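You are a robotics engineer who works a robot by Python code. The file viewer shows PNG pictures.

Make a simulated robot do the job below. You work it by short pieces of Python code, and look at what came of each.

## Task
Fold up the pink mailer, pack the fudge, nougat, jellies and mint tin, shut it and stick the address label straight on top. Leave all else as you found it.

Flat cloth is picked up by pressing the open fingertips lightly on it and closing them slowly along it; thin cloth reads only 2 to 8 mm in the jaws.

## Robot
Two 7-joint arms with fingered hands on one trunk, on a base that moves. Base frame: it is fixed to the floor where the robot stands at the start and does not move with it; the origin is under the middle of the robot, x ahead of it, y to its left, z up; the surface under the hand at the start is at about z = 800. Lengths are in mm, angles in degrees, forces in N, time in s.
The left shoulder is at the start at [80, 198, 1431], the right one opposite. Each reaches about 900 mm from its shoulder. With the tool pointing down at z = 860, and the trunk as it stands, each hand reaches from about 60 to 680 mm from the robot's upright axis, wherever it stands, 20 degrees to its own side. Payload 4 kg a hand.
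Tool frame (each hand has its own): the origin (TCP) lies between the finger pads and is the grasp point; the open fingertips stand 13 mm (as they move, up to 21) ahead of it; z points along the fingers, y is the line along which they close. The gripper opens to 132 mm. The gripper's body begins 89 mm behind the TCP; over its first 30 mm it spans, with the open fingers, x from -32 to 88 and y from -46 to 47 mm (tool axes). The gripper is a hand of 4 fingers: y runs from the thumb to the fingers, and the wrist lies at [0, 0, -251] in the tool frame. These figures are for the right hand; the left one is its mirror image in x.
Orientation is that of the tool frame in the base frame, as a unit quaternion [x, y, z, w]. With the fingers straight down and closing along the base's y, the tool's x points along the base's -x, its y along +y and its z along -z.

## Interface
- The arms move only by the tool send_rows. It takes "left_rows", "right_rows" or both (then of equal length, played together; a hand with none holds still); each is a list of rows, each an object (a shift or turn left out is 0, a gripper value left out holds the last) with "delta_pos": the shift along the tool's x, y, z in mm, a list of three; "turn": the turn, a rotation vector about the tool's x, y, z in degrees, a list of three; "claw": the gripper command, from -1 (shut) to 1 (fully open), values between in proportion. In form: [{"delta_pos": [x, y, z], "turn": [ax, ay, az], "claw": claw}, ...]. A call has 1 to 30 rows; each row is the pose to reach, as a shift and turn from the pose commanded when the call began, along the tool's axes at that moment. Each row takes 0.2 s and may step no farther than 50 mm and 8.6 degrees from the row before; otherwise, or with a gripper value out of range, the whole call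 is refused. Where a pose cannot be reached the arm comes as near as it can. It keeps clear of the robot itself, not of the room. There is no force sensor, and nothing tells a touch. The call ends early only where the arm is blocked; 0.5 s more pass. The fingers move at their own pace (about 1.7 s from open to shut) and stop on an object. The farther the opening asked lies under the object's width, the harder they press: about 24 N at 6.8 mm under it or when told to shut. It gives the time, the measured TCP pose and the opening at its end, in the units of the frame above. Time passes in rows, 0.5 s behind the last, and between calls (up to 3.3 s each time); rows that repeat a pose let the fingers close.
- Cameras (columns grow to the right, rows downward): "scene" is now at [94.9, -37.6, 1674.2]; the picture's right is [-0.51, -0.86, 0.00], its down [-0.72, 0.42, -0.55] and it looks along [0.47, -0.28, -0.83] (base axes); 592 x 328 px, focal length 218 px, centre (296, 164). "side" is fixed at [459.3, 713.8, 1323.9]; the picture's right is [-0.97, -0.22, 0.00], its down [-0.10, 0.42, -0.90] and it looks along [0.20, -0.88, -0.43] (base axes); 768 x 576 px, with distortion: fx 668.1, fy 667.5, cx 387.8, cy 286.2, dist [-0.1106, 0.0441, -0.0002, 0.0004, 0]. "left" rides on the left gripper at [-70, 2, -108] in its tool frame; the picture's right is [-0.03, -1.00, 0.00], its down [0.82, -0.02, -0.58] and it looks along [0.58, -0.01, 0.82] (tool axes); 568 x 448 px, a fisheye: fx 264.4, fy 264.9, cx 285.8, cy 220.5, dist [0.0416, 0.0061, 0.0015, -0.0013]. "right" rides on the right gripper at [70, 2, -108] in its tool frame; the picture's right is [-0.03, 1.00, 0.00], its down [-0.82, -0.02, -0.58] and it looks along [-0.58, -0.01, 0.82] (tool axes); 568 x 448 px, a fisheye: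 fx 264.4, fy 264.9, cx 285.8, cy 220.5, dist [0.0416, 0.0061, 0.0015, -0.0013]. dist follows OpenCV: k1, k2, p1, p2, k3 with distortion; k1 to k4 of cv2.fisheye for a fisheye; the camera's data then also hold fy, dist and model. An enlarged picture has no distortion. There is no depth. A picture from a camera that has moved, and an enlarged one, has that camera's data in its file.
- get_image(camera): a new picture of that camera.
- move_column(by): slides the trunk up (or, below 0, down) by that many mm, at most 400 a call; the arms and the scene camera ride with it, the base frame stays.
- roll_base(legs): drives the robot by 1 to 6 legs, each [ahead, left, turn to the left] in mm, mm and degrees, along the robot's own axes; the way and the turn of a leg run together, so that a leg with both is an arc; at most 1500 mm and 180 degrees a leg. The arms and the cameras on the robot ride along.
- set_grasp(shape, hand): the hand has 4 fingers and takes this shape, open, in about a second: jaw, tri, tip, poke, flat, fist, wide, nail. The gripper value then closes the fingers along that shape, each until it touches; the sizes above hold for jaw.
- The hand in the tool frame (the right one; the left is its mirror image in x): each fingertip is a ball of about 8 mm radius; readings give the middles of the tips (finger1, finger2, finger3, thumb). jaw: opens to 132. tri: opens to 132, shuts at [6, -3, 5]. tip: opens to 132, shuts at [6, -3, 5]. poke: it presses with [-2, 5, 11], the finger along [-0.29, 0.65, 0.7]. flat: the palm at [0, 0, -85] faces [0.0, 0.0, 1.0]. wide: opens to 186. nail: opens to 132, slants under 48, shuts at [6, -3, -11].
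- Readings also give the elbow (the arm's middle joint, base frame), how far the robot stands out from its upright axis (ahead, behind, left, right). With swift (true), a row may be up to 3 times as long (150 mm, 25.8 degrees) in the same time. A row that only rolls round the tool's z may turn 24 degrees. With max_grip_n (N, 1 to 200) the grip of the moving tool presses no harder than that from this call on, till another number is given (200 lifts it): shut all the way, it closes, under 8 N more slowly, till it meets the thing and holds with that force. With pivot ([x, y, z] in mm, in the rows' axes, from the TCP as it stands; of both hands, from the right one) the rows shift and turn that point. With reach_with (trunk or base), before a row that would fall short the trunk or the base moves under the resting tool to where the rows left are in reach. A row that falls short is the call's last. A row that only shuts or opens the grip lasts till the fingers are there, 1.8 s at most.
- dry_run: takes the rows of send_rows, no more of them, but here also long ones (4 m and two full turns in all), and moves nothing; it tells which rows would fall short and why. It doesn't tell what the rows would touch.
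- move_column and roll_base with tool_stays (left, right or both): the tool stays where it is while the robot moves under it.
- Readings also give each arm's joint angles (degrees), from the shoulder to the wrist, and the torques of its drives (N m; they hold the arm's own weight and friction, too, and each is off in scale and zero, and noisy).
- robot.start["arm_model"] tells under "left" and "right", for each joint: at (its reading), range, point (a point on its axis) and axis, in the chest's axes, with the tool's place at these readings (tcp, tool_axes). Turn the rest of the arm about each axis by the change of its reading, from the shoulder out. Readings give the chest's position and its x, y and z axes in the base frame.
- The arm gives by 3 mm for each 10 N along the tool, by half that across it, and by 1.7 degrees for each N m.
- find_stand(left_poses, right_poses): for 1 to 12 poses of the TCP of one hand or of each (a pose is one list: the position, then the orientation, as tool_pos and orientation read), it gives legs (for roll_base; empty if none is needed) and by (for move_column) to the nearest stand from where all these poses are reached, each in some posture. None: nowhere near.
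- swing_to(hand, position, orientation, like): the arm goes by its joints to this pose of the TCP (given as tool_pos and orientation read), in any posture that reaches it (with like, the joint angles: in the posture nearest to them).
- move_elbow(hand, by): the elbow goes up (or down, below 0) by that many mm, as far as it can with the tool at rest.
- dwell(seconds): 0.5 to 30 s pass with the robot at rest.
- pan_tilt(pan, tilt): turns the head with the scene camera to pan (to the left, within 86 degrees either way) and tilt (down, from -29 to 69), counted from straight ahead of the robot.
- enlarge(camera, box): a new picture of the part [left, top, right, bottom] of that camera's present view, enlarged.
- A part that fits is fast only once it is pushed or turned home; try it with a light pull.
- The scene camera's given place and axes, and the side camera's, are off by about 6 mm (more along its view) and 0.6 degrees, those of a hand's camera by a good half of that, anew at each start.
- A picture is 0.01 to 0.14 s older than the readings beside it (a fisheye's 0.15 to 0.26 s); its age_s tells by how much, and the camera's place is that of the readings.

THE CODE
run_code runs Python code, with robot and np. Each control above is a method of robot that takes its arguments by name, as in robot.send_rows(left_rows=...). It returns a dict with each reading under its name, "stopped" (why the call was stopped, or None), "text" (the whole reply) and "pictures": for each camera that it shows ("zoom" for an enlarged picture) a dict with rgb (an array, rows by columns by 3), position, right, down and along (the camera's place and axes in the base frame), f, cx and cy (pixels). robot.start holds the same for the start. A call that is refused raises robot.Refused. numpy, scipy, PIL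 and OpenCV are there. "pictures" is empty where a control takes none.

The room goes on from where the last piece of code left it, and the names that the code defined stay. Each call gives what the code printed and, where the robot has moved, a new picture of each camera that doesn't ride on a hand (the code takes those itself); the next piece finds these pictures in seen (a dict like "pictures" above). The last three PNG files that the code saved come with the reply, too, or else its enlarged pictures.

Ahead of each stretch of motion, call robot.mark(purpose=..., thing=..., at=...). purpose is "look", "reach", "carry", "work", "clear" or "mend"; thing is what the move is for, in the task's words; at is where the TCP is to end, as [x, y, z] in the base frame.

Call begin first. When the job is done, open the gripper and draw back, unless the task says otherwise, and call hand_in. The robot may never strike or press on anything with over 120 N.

Request:
begin()

```text
The code runs in /workdir/runs/start0.
clock: 0.0
left_tool_pos: [358.0, 286.6, 971.3]
left_orientation: [0.0, 1.0, 0.0, -0.001]
left_finger_gap: 131.8
left_shape: jaw
left_fingertips: [[-18.2, 74.1, 4.7], [18.3, 73.1, 4.6], [18.0, -74.4, 4.9], [-16.8, -74.4, 5.7]]
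left_joint angles: [17.8, -40.4, 63.4, 85.3, 127.0, 138.7, -160.8]
left_joint torques: [-0.09, 3.99, 14.12, 5.55, 0.13, -0.07, 0.0]
left_elbow: [67.9, 191.8, 1163.0]
right_tool_pos: [328.2, -319.8, 1018.1]
right_orientation: [-0.001, 1.0, 0.0, -0.001]
right_finger_gap: 132.1
right_shape: jaw
right_fingertips: [[17.9, 74.9, 5.1], [-17.8, 73.9, 5.6], [-17.8, -73.9, 4.9], [18.4, -73.7, 5.3]]
right_joint angles: [26.4, -40.8, 63.6, 94.4, 109.2, 160.3, -7.2]
right_joint torques: [0.28, 4.44, 7.53, 4.26, 0.07, -0.03, 0.04]
right_elbow: [72.9, -191.8, 1165.7]
trunk travel left (down, up): [-840.0, 0.0]
robot x, y, heading: [1.8, 0.1, -0.0]
stands out: [452.0, 275.0, 370.0, 403.0]
chest position: [1.0, -0.2, 1430.1]
chest axes: [[1.0, 0.0, -0.0008], [0.0, 1.0, 0.0001], [0.0008, -0.0001, 1.0]]
head pan, tilt: [-30.6, 56.5]
at 0 s; pictures: scene, side
```

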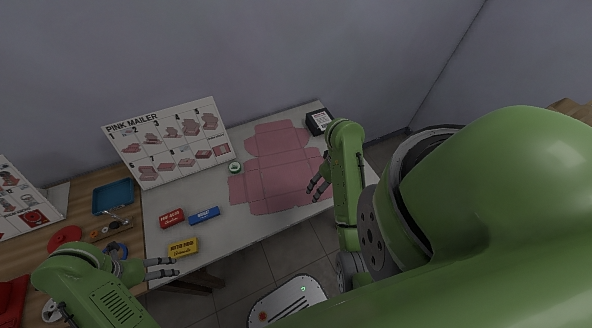

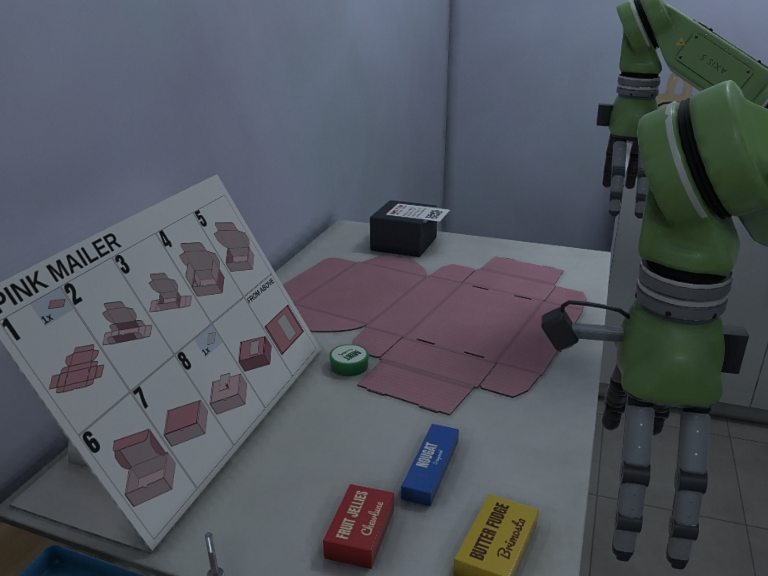

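```python
import json
from PIL import Image
print(robot.start.keys())
print(robot.start['text'] if 'text' in robot.start else '')
print(json.dumps(robot.start['arm_model'])[:3000])
for c,p in robot.start['pictures'].items():
    print(c,{k:(v if k!='rgb' else v.shape) for k,v in p.items()})
r=robot.enlarge(camera='side',box=[0,160,340,560])
print({k:(v if k!='rgb' else v.shape) for k,v in r['pictures']['zoom'].items()})
r2=robot.enlarge(camera='scene',box=[90,85,250,200])
```

```text
dict_keys(['stopped', 'text', 'clock', 'left_tool_pos', 'left_orientation', 'left_finger_gap', 'left_shape', 'left_fingertips', 'left_joint angles', 'left_joint torques', 'left_elbow', 'right_tool_pos', 'right_orientation', 'right_finger_gap', 'right_shape', 'right_fingertips', 'right_joint angles', 'right_joint torques', 'right_elbow', 'trunk travel left (down, up)', 'robot x, y, heading', 'stands out', 'chest position', 'chest axes', 'head pan, tilt', 'pictures', 'arm_model'])
clock: 0.0
left_tool_pos: [358.0, 286.6, 971.3]
left_orientation: [0.0, 1.0, 0.0, -0.001]
left_finger_gap: 131.8
left_shape: jaw
left_fingertips: [[-18.2, 74.1, 4.7], [18.3, 73.1, 4.6], [18.0, -74.4, 4.9], [-16.8, -74.4, 5.7]]
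left_joint angles: [17.8, -40.4, 63.4, 85.3, 127.0, 138.7, -160.8]
left_joint torques: [-0.09, 3.99, 14.12, 5.55, 0.13, -0.07, 0.0]
left_elbow: [67.9, 191.8, 1163.0]
right_tool_pos: [328.2, -319.8, 1018.1]
right_orientation: [-0.001, 1.0, 0.0, -0.001]
right_finger_gap: 132.1
right_shape: jaw
right_fingertips: [[17.9, 74.9, 5.1], [-17.8, 73.9, 5.6], [-17.8, -73.9, 4.9], [18.4, -73.7, 5.3]]
right_joint angles: [26.4, -40.8, 63.6, 94.4, 109.2, 160.3, -7.2]
right_joint torques: [0.28, 4.44, 7.53, 4.26, 0.07, -0.03, 0.04]
right_elbow: [72.9, -191.8, 1165.7]
trunk travel left (down, up): [-840.0, 0.0]
robot x, y, heading: [1.8, 0.1, -0.0]
stands out: [452.0, 275.0, 370.0, 403.0]
chest position: [1.0, -0.2, 1430.1]
chest axes: [[1.0, 0.0, -0.0008], [0.0, 1.0, 0.0001], [0.0008, -0.0001, 1.0]]
head pan, tilt: [-30.6, 56.5]
{"left": {"at": [17.82, -40.44, 63.35, 85.31, 127.03, 138.66, -160.79], "range": [[-107.0, 107.0], [-66.0, 124.0], [-26.0, 95.0], [2.0, 147.0], [-164.0, 164.0], [-164.0, 164.0], [-172.0, 172.0]], "point": [[78.7, 197.6, 100.2], [78.8, 197.6, 0.2], [-24.8, 164.3, -127.7], [69.2, 194.4, -268.3], [168.2, 226.3, -271.9], [355.8, 286.6, -206.8], [355.8, 286.6, -276.8]], "axis": [[-0.0008, 0.0001, 1.0], [0.306, -0.952, 0.0003], [0.306, -0.952, 0.0003], [0.306, -0.952, 0.0003], [-0.904, -0.2906, -0.3135], [-0.8181, 0.285, 0.4994], [-0.0008, 0.0001, 1.0]], "slides": [false, false, false, false, false, false, false], "tcp": [356.0, 286.5, -458.2], "tool_axes": [[-1.0, 0.0, -0.0008], [0.0, 1.0, -0.0001], [0.0008, -0.0001, -1.0]]}, "right": {"at": [26.42, -40.85, 63.56, 94.41, 109.17, 160.28, -7.25], "range": [[-107.0, 107.0], [-66.0, 124.0], [-26.0, 95.0], [2.0, 147.0], [-164.0, 164.0], [-164.0, 164.0], [-172.0, 172.0]], "point": [[78.7, -197.4, 100.3], [78.8, -197.4, 0.2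], [-19.5, -148.6, -126.9], [68.5, -192.2, -267.8], [161.0, -238.2, -255.3], [326.3, -320.4, -160.6], [326.4, -320.4, -230.6]], "axis": [[0.0008, -0.0001, -1.0], [-0.4449, -0.8956, -0.0003], [-0.4449, -0.8956, -0.0003], [-0.4449, -0.8956, -0.0003], [0.7967, -0.396, 0.4566], [0.8596, -0.1093, -0.4992], [0.0011, -0.0001, -1.0]], "slides": [false, false, false, false, false, false, false], "tcp": [326.6, -320.4, -411.9], "tool_axes": [[-1.0, 0.0, -0.0011], [0.0, 1.0, -0.0001], [0.0011, -0.0001, -1.0]]}}
scene {'position': array([  94.9,  -37.6, 1674.2]), 'right': array([-5.092e-01, -8.607e-01,  4.000e-04]), 'down': array([-0.7185,  0.4248, -0.5507]), 'along': array([ 0.4738, -0.2807, -0.8347]), 'f': 217.6, 'cx': 296.0, 'cy': 164.0, 'age_s': 0.09, 'rgb': (328, 592, 3)}
right {'position': array([ 258.2, -318.6, 1126.5]), 'right': array([0.0267, 0.9997, 0.0011]), 'down': array([ 0.8164, -0.0224,  0.5771]), 'along': array([ 0.5769, -0.0145, -0.8167]), 'f': 264.4, 'cx': 285.8, 'cy': 220.5, 'fy': 264.9, 'dist': array([ 0.0416,  0.0061,  0.0015, -0.0013]), 'model': 'fisheye', 'age_s': 0.218, 'rgb': (448, 568, 3)}
left {'position': array([ 428.3,  287.2, 1079.2]), 'right': array([ 2.560e-02, -9.997e-01, -6.000e-04]), 'down': array([-0.8158, -0.0213,  0.5781]), 'along': array([-0.5779, -0.0143, -0.816 ]), 'f': 264.4, 'cx': 285.8, 'cy': 220.5, 'fy': 264.9, 'dist': array([ 0.0416,  0.0061,  0.0015, -0.0013]), 'model': 'fisheye', 'age_s': 0.224, 'rgb': (448, 568, 3)}
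side {'position': array([ 459.3,  713.8, 1323.9]), 'right': array([-0.9744, -0.2249,  0.    ]), 'down': array([-0.0974,  0.4218, -0.9015]), 'along': array([ 0.2028, -0.8784, -0.4329]), 'f': 668.1, 'cx': 387.8, 'cy': 286.2, 'fy': 667.5, 'dist': array([-0.1106,  0.0441, -0.0002,  0.0004,  0.    ]), 'model': 'radial', 'age_s': 0.108, 'rgb': (576, 768, 3)}
{'position': array([ 459.3,  713.8, 1323.9]), 'right': array([-0.9744, -0.2249,  0.    ]), 'down': array([-0.0974,  0.4218, -0.9015]), 'along': array([ 0.2028, -0.8784, -0.4329]), 'f': 917.7, 'cx': 566.4, 'cy': 180.1, 'age_s': 0.108, 'rgb': (576, 768, 3)}
at 0 s; pictures: 002_zoom.png, 003_zoom.png
```

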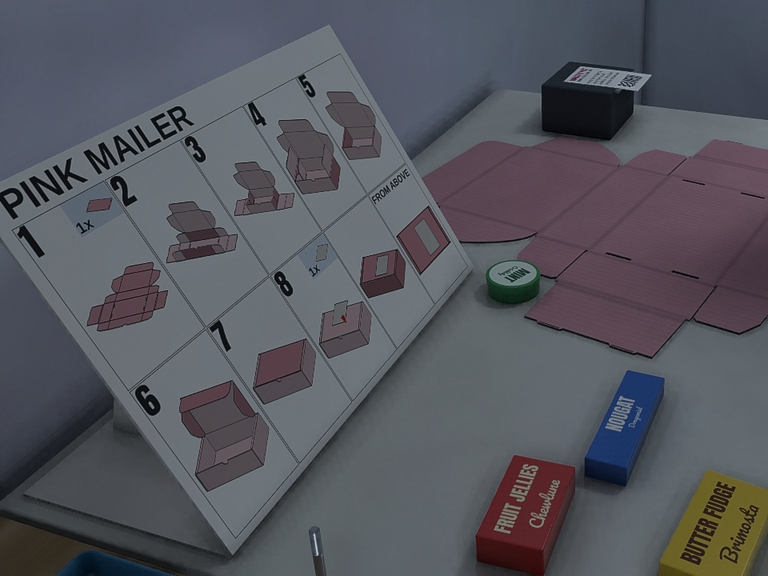

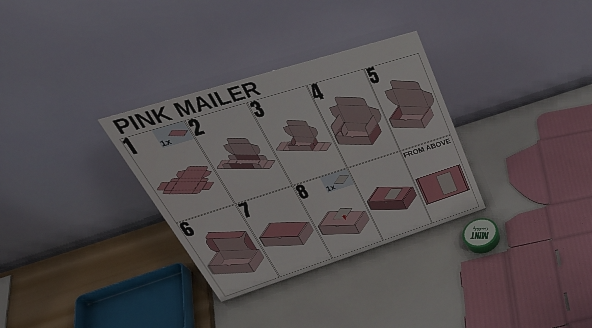

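```python
import cv2
def save(p,name,scale=1,gain=1.0):
    im=p['rgb'] if isinstance(p,dict) else p
    im=np.clip(im.astype(float)*gain,0,255).astype(np.uint8)
    if scale!=1: im=cv2.resize(im,None,fx=scale,fy=scale,interpolation=cv2.INTER_CUBIC)
    Image.fromarray(im).save(name)
def zoom(cam,box):
    return robot.enlarge(camera=cam,box=box)['pictures']['zoom']
a=zoom('side',[35,280,195,400]);save(a,'a.png',1.5,1.8)
b=zoom('side',[135,205,295,325]);save(b,'b.png',1.5,1.8)
c=zoom('side',[100,390,260,510]);save(c,'c.png',1.5,1.8)
```

```text
at 0 s; pictures: a.png, b.png, c.png
```

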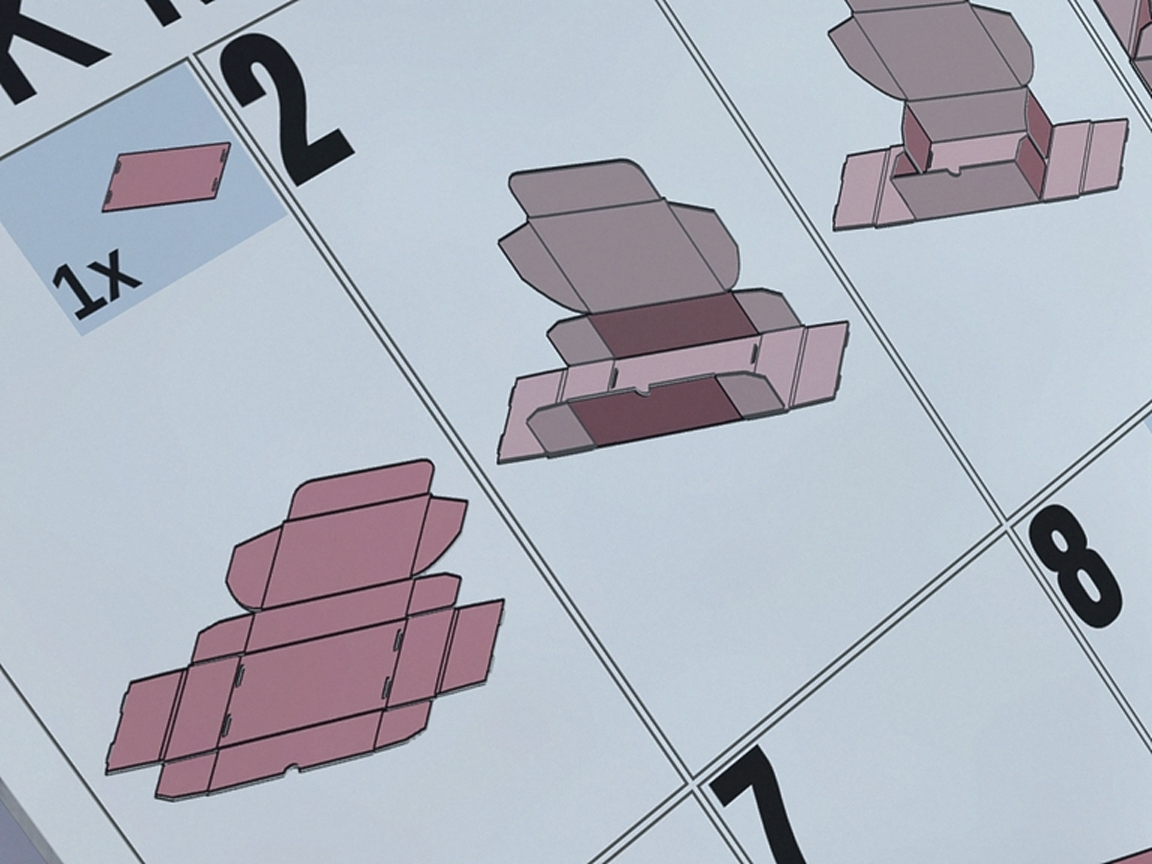

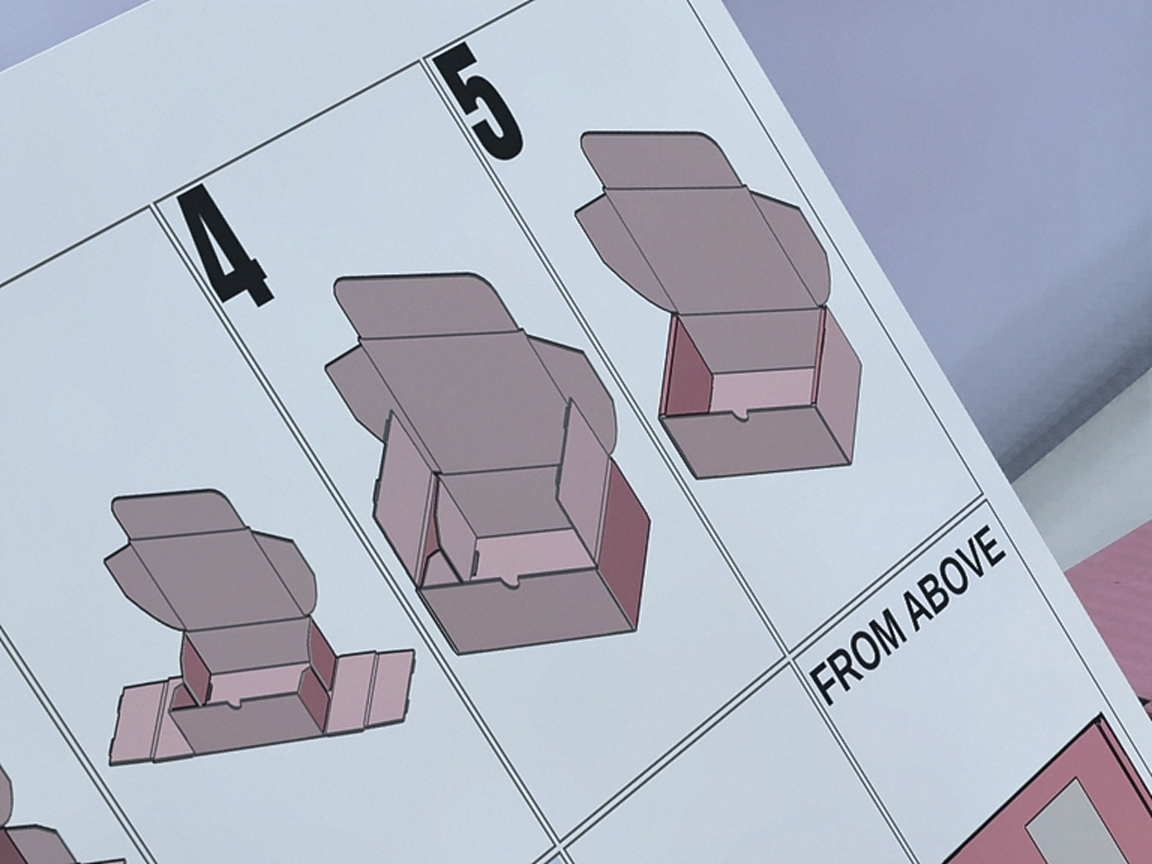

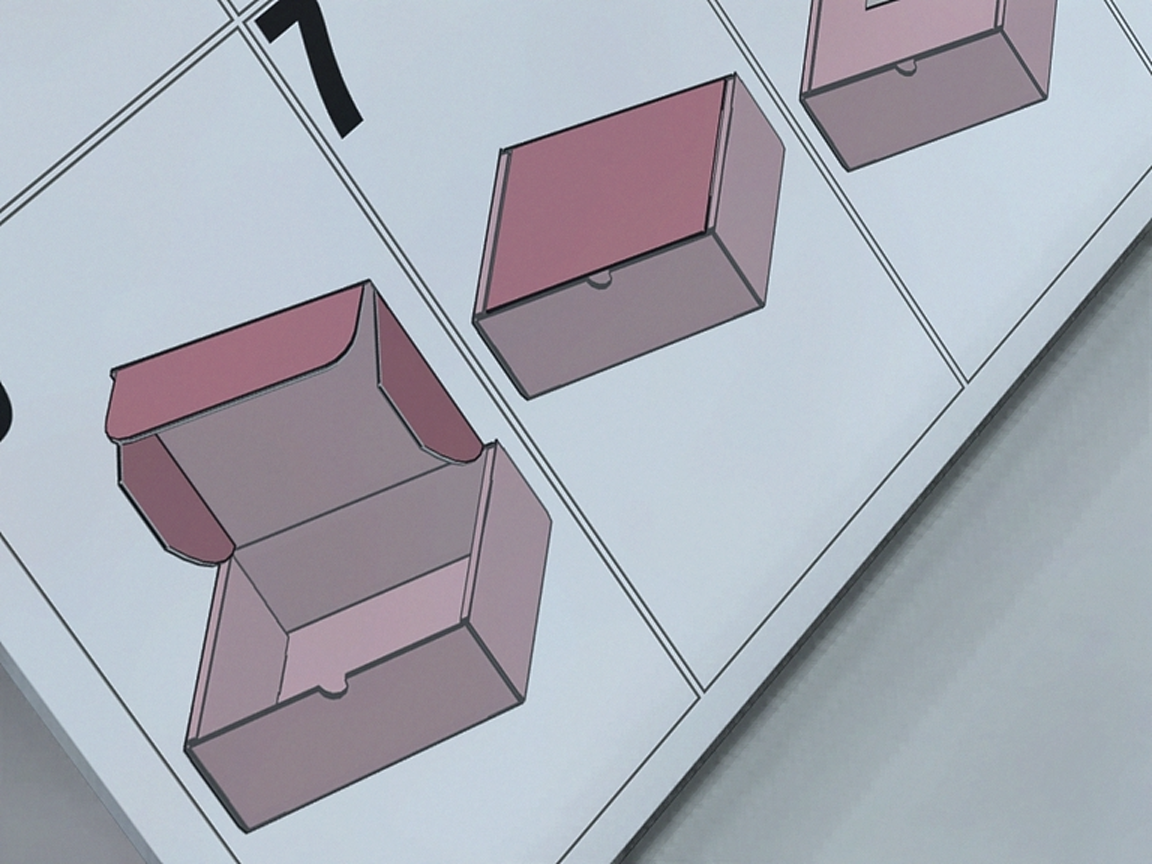

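```python
a=zoom('scene',[135,100,233,154]);save(a,'a.png',2,2.0)
b=zoom('scene',[125,135,233,195]);save(b,'b.png',2,2.0)
c=zoom('scene',[205,100,355,220]);save(c,'c.png',2,2.0)
```

```text
at 0 s; pictures: a.png, b.png, c.png
```

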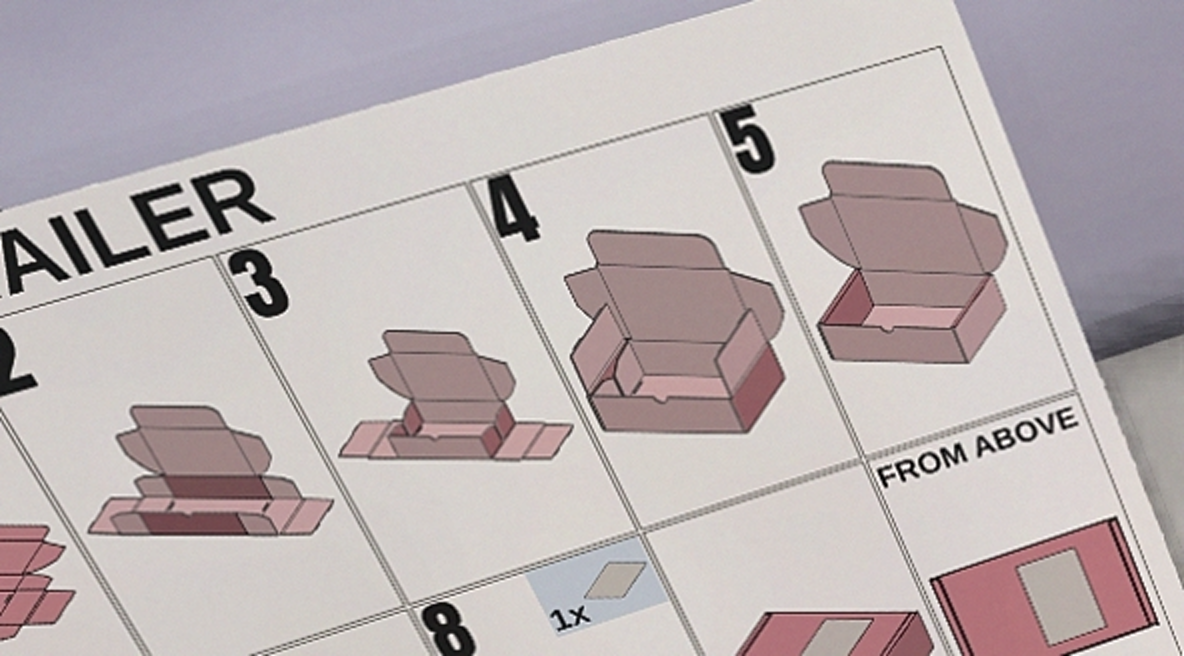

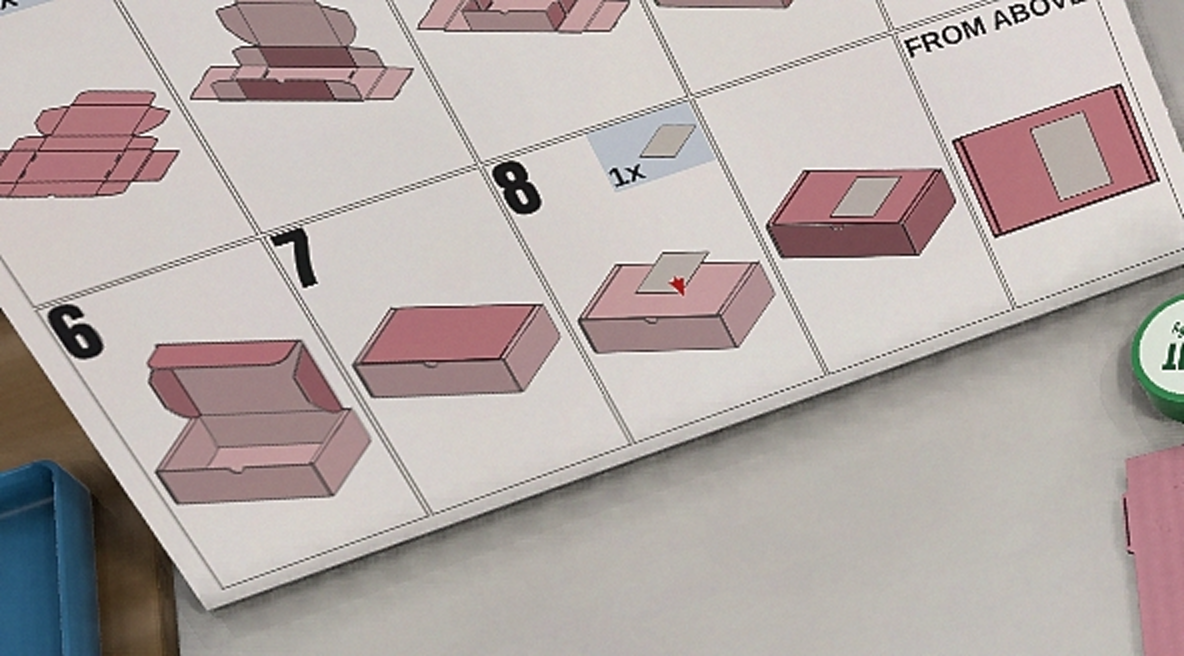

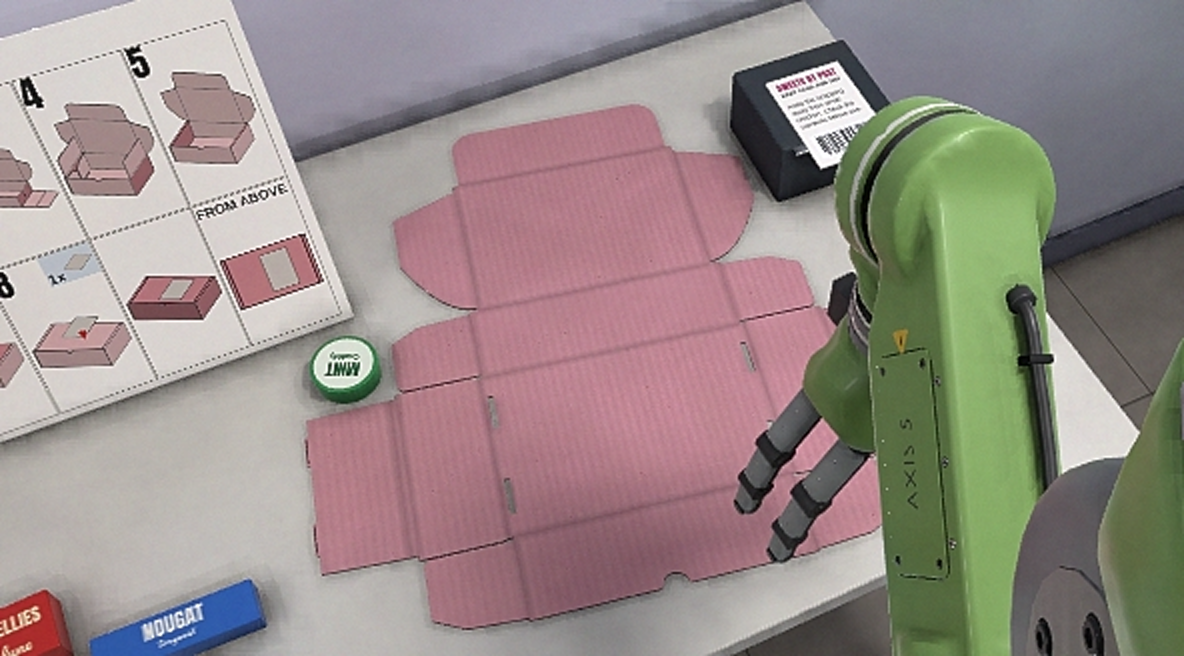

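```python
def proj(p,P):
    P=np.asarray(P,float); d=P-p['position']
    x=d@p['right'];y=d@p['down'];z=d@p['along']
    m=p.get('model')
    fy=p.get('fy',p['f'])
    if m=='fisheye':
        r=np.hypot(x,y);th=np.arctan2(r,z);k=p['dist']
        td=th*(1+k[0]*th**2+k[1]*th**4+k[2]*th**6+k[3]*th**8)
        s=td/np.maximum(r,1e-9)
        return np.stack([p['cx']+p['f']*x*s,p['cy']+fy*y*s],-1)
    a=x/z;b=y/z
    if m=='radial':
        k=p['dist'];r2=a*a+b*b;g=1+k[0]*r2+k[1]*r2**2+k[4]*r2**3
        a,b=a*g+2*k[2]*a*b+k[3]*(r2+2*a*a), b*g+k[2]*(r2+2*b*b)+2*k[3]*a*b
    return np.stack([p['cx']+p['f']*a,p['cy']+fy*b],-1)
def ray(p,uv):
    u,v=uv; m=p.get('model');fy=p.get('fy',p['f'])
    a=(u-p['cx'])/p['f'];b=(v-p['cy'])/fy
    if m=='fisheye':
        td=np.hypot(a,b);th=td;k=p['dist']
        for i in range(30): th=td/(1+k[0]*th**2+k[1]*th**4+k[2]*th**6+k[3]*th**8)
        s=np.sin(th)/max(td,1e-9); d=a*s*p['right']+b*s*p['down']+np.cos(th)*p['along']
        return d/np.linalg.norm(d)
    if m=='radial':
        K=np.array([[p['f'],0,p['cx']],[0,fy,p['cy']],[0,0,1]])
        a,b=cv2.undistortPoints(np.array([[[u,v]]],float),K,np.array(p['dist']))[0,0]
    d=a*p['right']+b*p['down']+p['along'];return d/np.linalg.norm(d)
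def hit(p,uv,z=800):
    d=ray(p,uv);return p['position']+d*(z-p['position'][2])/d[2]
def tri(*obs):
    A=np.zeros((3,3));b=np.zeros(3)
    for p,uv in obs:
        d=ray(p,uv);M=np.eye(3)-np.outer(d,d);A+=M;b+=M@p['position']
    X=np.linalg.solve(A,b)
    return X,[float(np.linalg.norm(np.cross(X-p['position'],ray(p,uv)))) for p,uv in obs]
def ortho(p,x0,x1,y0,y1,z=800,s=2,gain=1.8,grid=50):
    # picture: up = +x, left = +y
    xs=x1-(np.arange(int((x1-x0)*s))+.5)/s; ys=y1-(np.arange(int((y1-y0)*s))+.5)/s
    Y,X=np.meshgrid(ys,xs);P=np.stack([X,Y,np.full_like(X,z)],-1)
    uv=proj(p,P).astype(np.float32)
    im=cv2.remap(p['rgb'],uv[...,0]-.5,uv[...,1]-.5,cv2.INTER_CUBIC)
    im=np.clip(im*float(gain),0,255).astype(np.uint8).copy()
    if grid:
        for x in range(int(np.ceil(x0/grid))*grid,int(x1)+1,grid):
            r=int((x1-x)*s);cv2.line(im,(0,r),(12,r),(255,255,0),1);cv2.putText(im,str(x),(14,r+4),0,.4,(255,255,0),1)
            for y in range(int(np.ceil(y0/grid))*grid,int(y1)+1,grid):
                c=int((y1-y)*s);cv2.drawMarker(im,(c,r),(0,255,255),cv2.MARKER_CROSS,5,1)
        for y in range(int(np.ceil(y0/grid))*grid,int(y1)+1,grid):
            c=int((y1-y)*s);cv2.line(im,(c,0),(c,12),(255,255,0),1);cv2.putText(im,str(y),(c-14,24),0,.4,(255,255,0),1)
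    return im
sc0=zoom('scene',[205,100,355,220]); sd0=zoom('side',[260,190,620,440])
save(ortho(sc0,230,780,-620,0),'a.png');save(ortho(sd0,230,780,-620,0),'b.png')
save(sd0,'c.png',1.6,1.8)
```

```text
at 0 s; pictures: a.png, b.png, c.png
```

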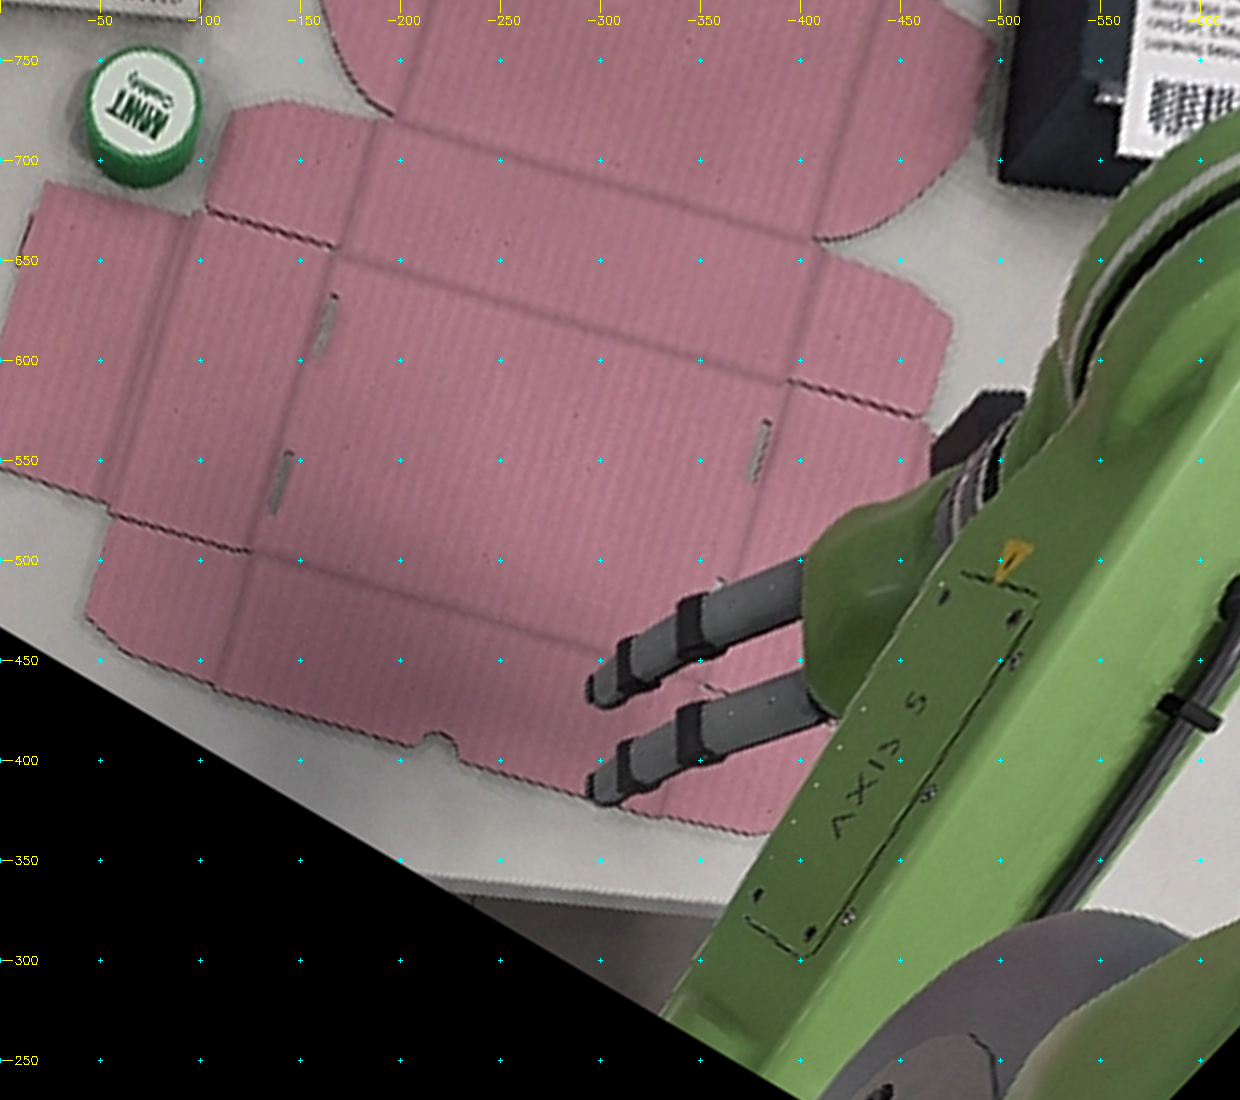

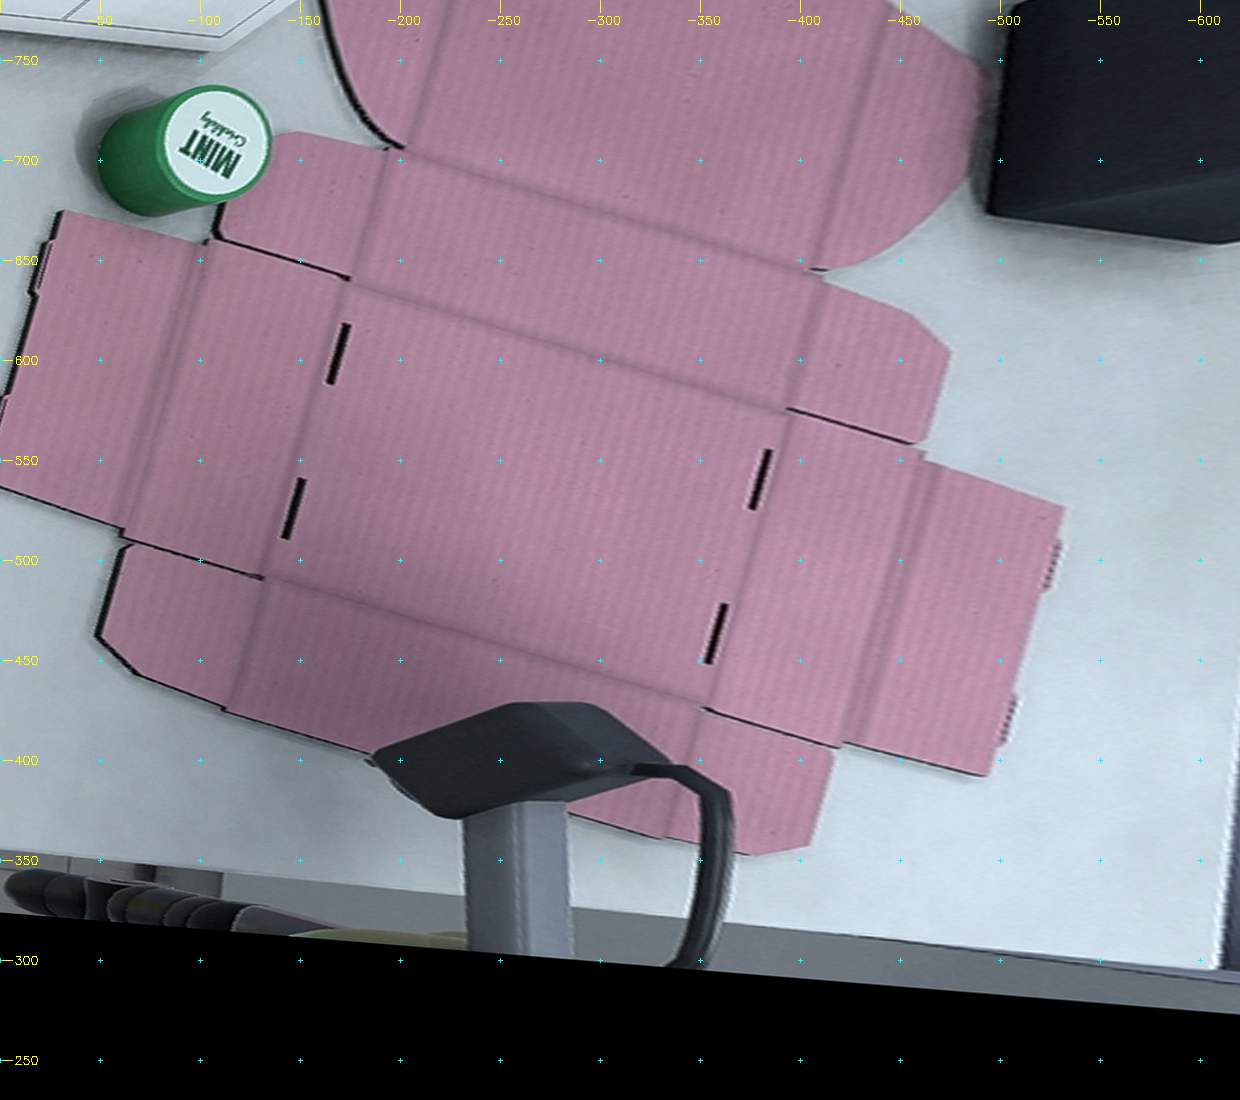

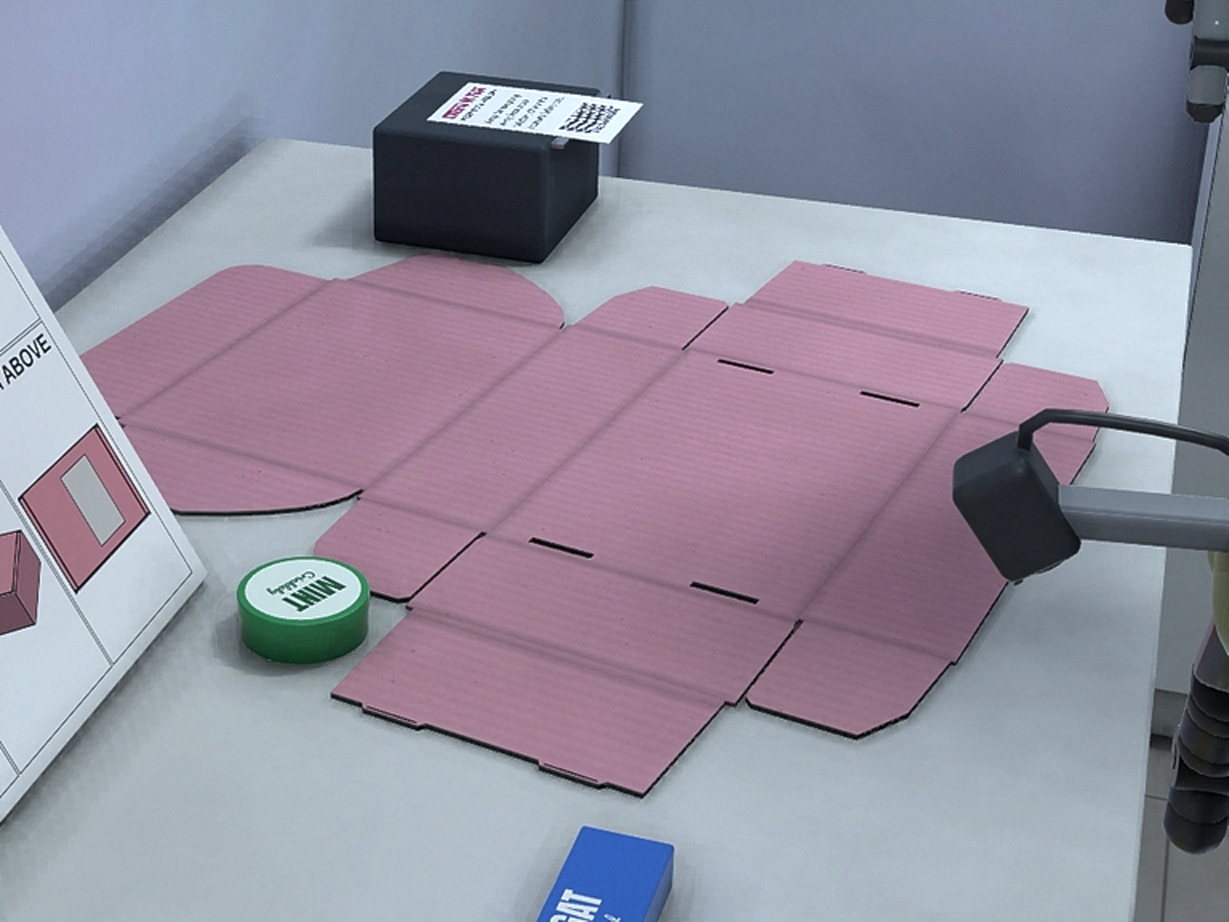

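```python
rr0=robot.get_image(camera='right')['pictures']['right'];ll0=robot.get_image(camera='left')['pictures']['left']
save(rr0,'a.png',2,1.5);save(ll0,'b.png',2,1.5);save(ortho(rr0,230,780,-620,0,gain=1.5),'c.png')
```

```text
at 0 s; pictures: a.png, b.png, c.png
```

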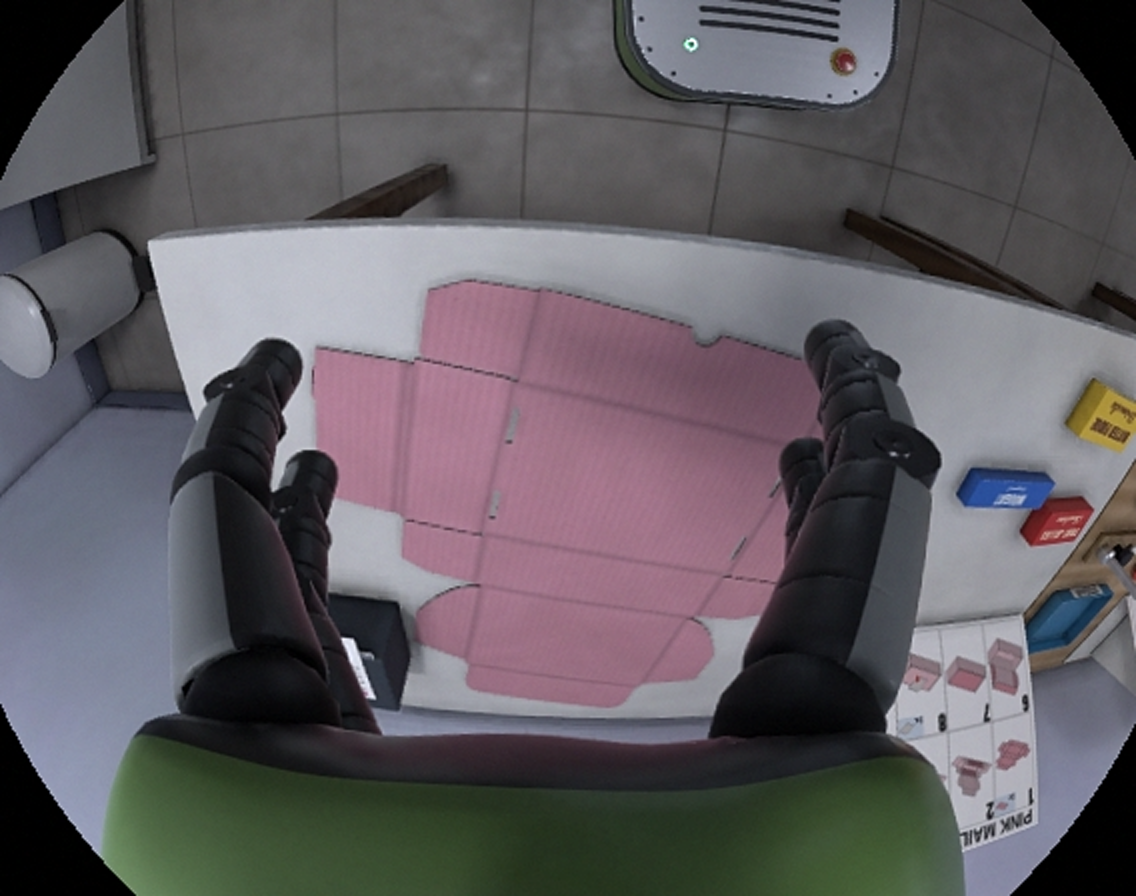

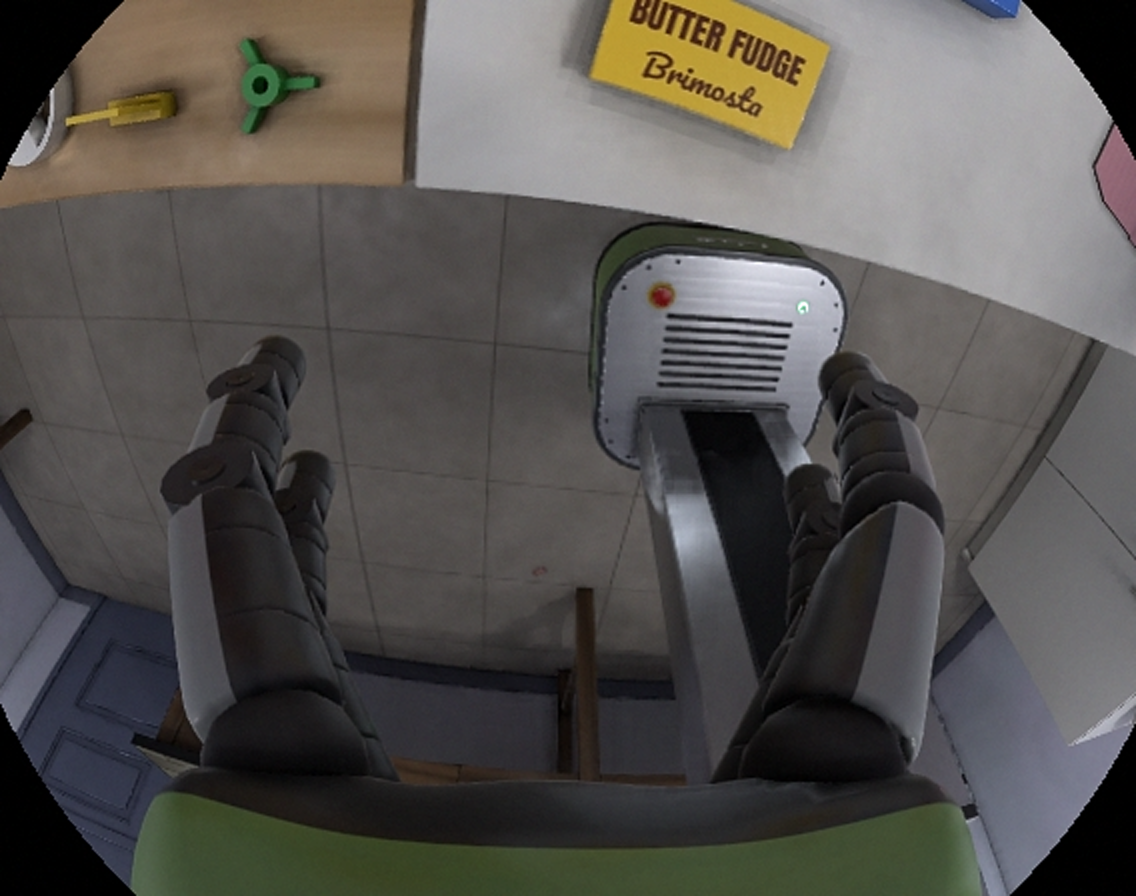

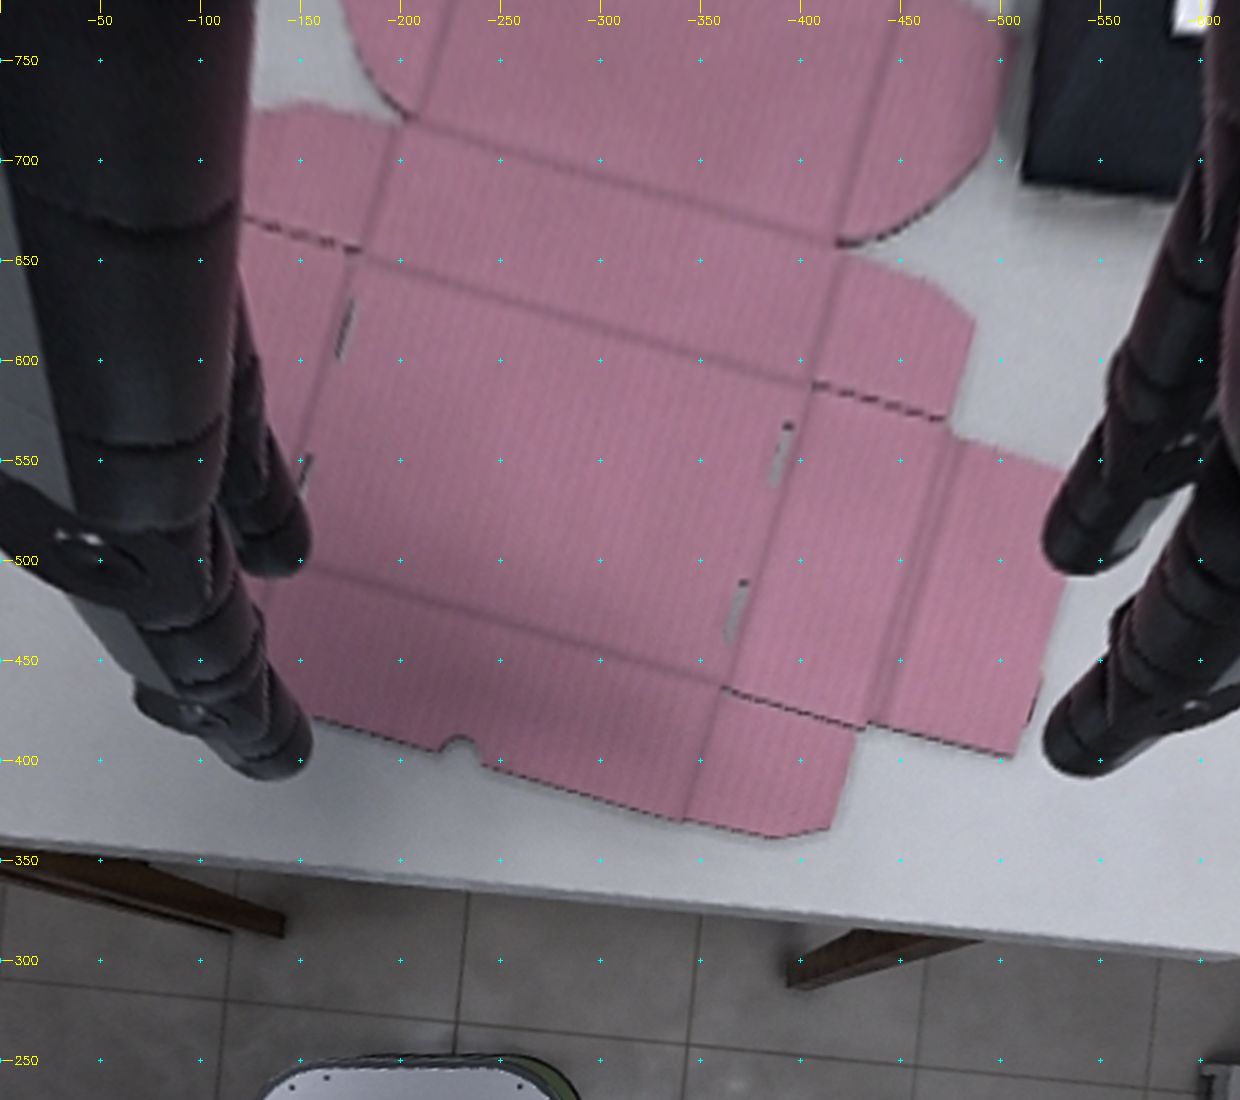

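```python
a=zoom('side',[590,470,730,575]);save(a,'a.png',1.5,2.2)
b=zoom('side',[350,180,478,276]);save(b,'b.png',1.5,1.8)
c=zoom('side',[340,330,500,450]);save(c,'c.png',1.5,1.8)
```

```text
at 0 s; pictures: a.png, b.png, c.png
```

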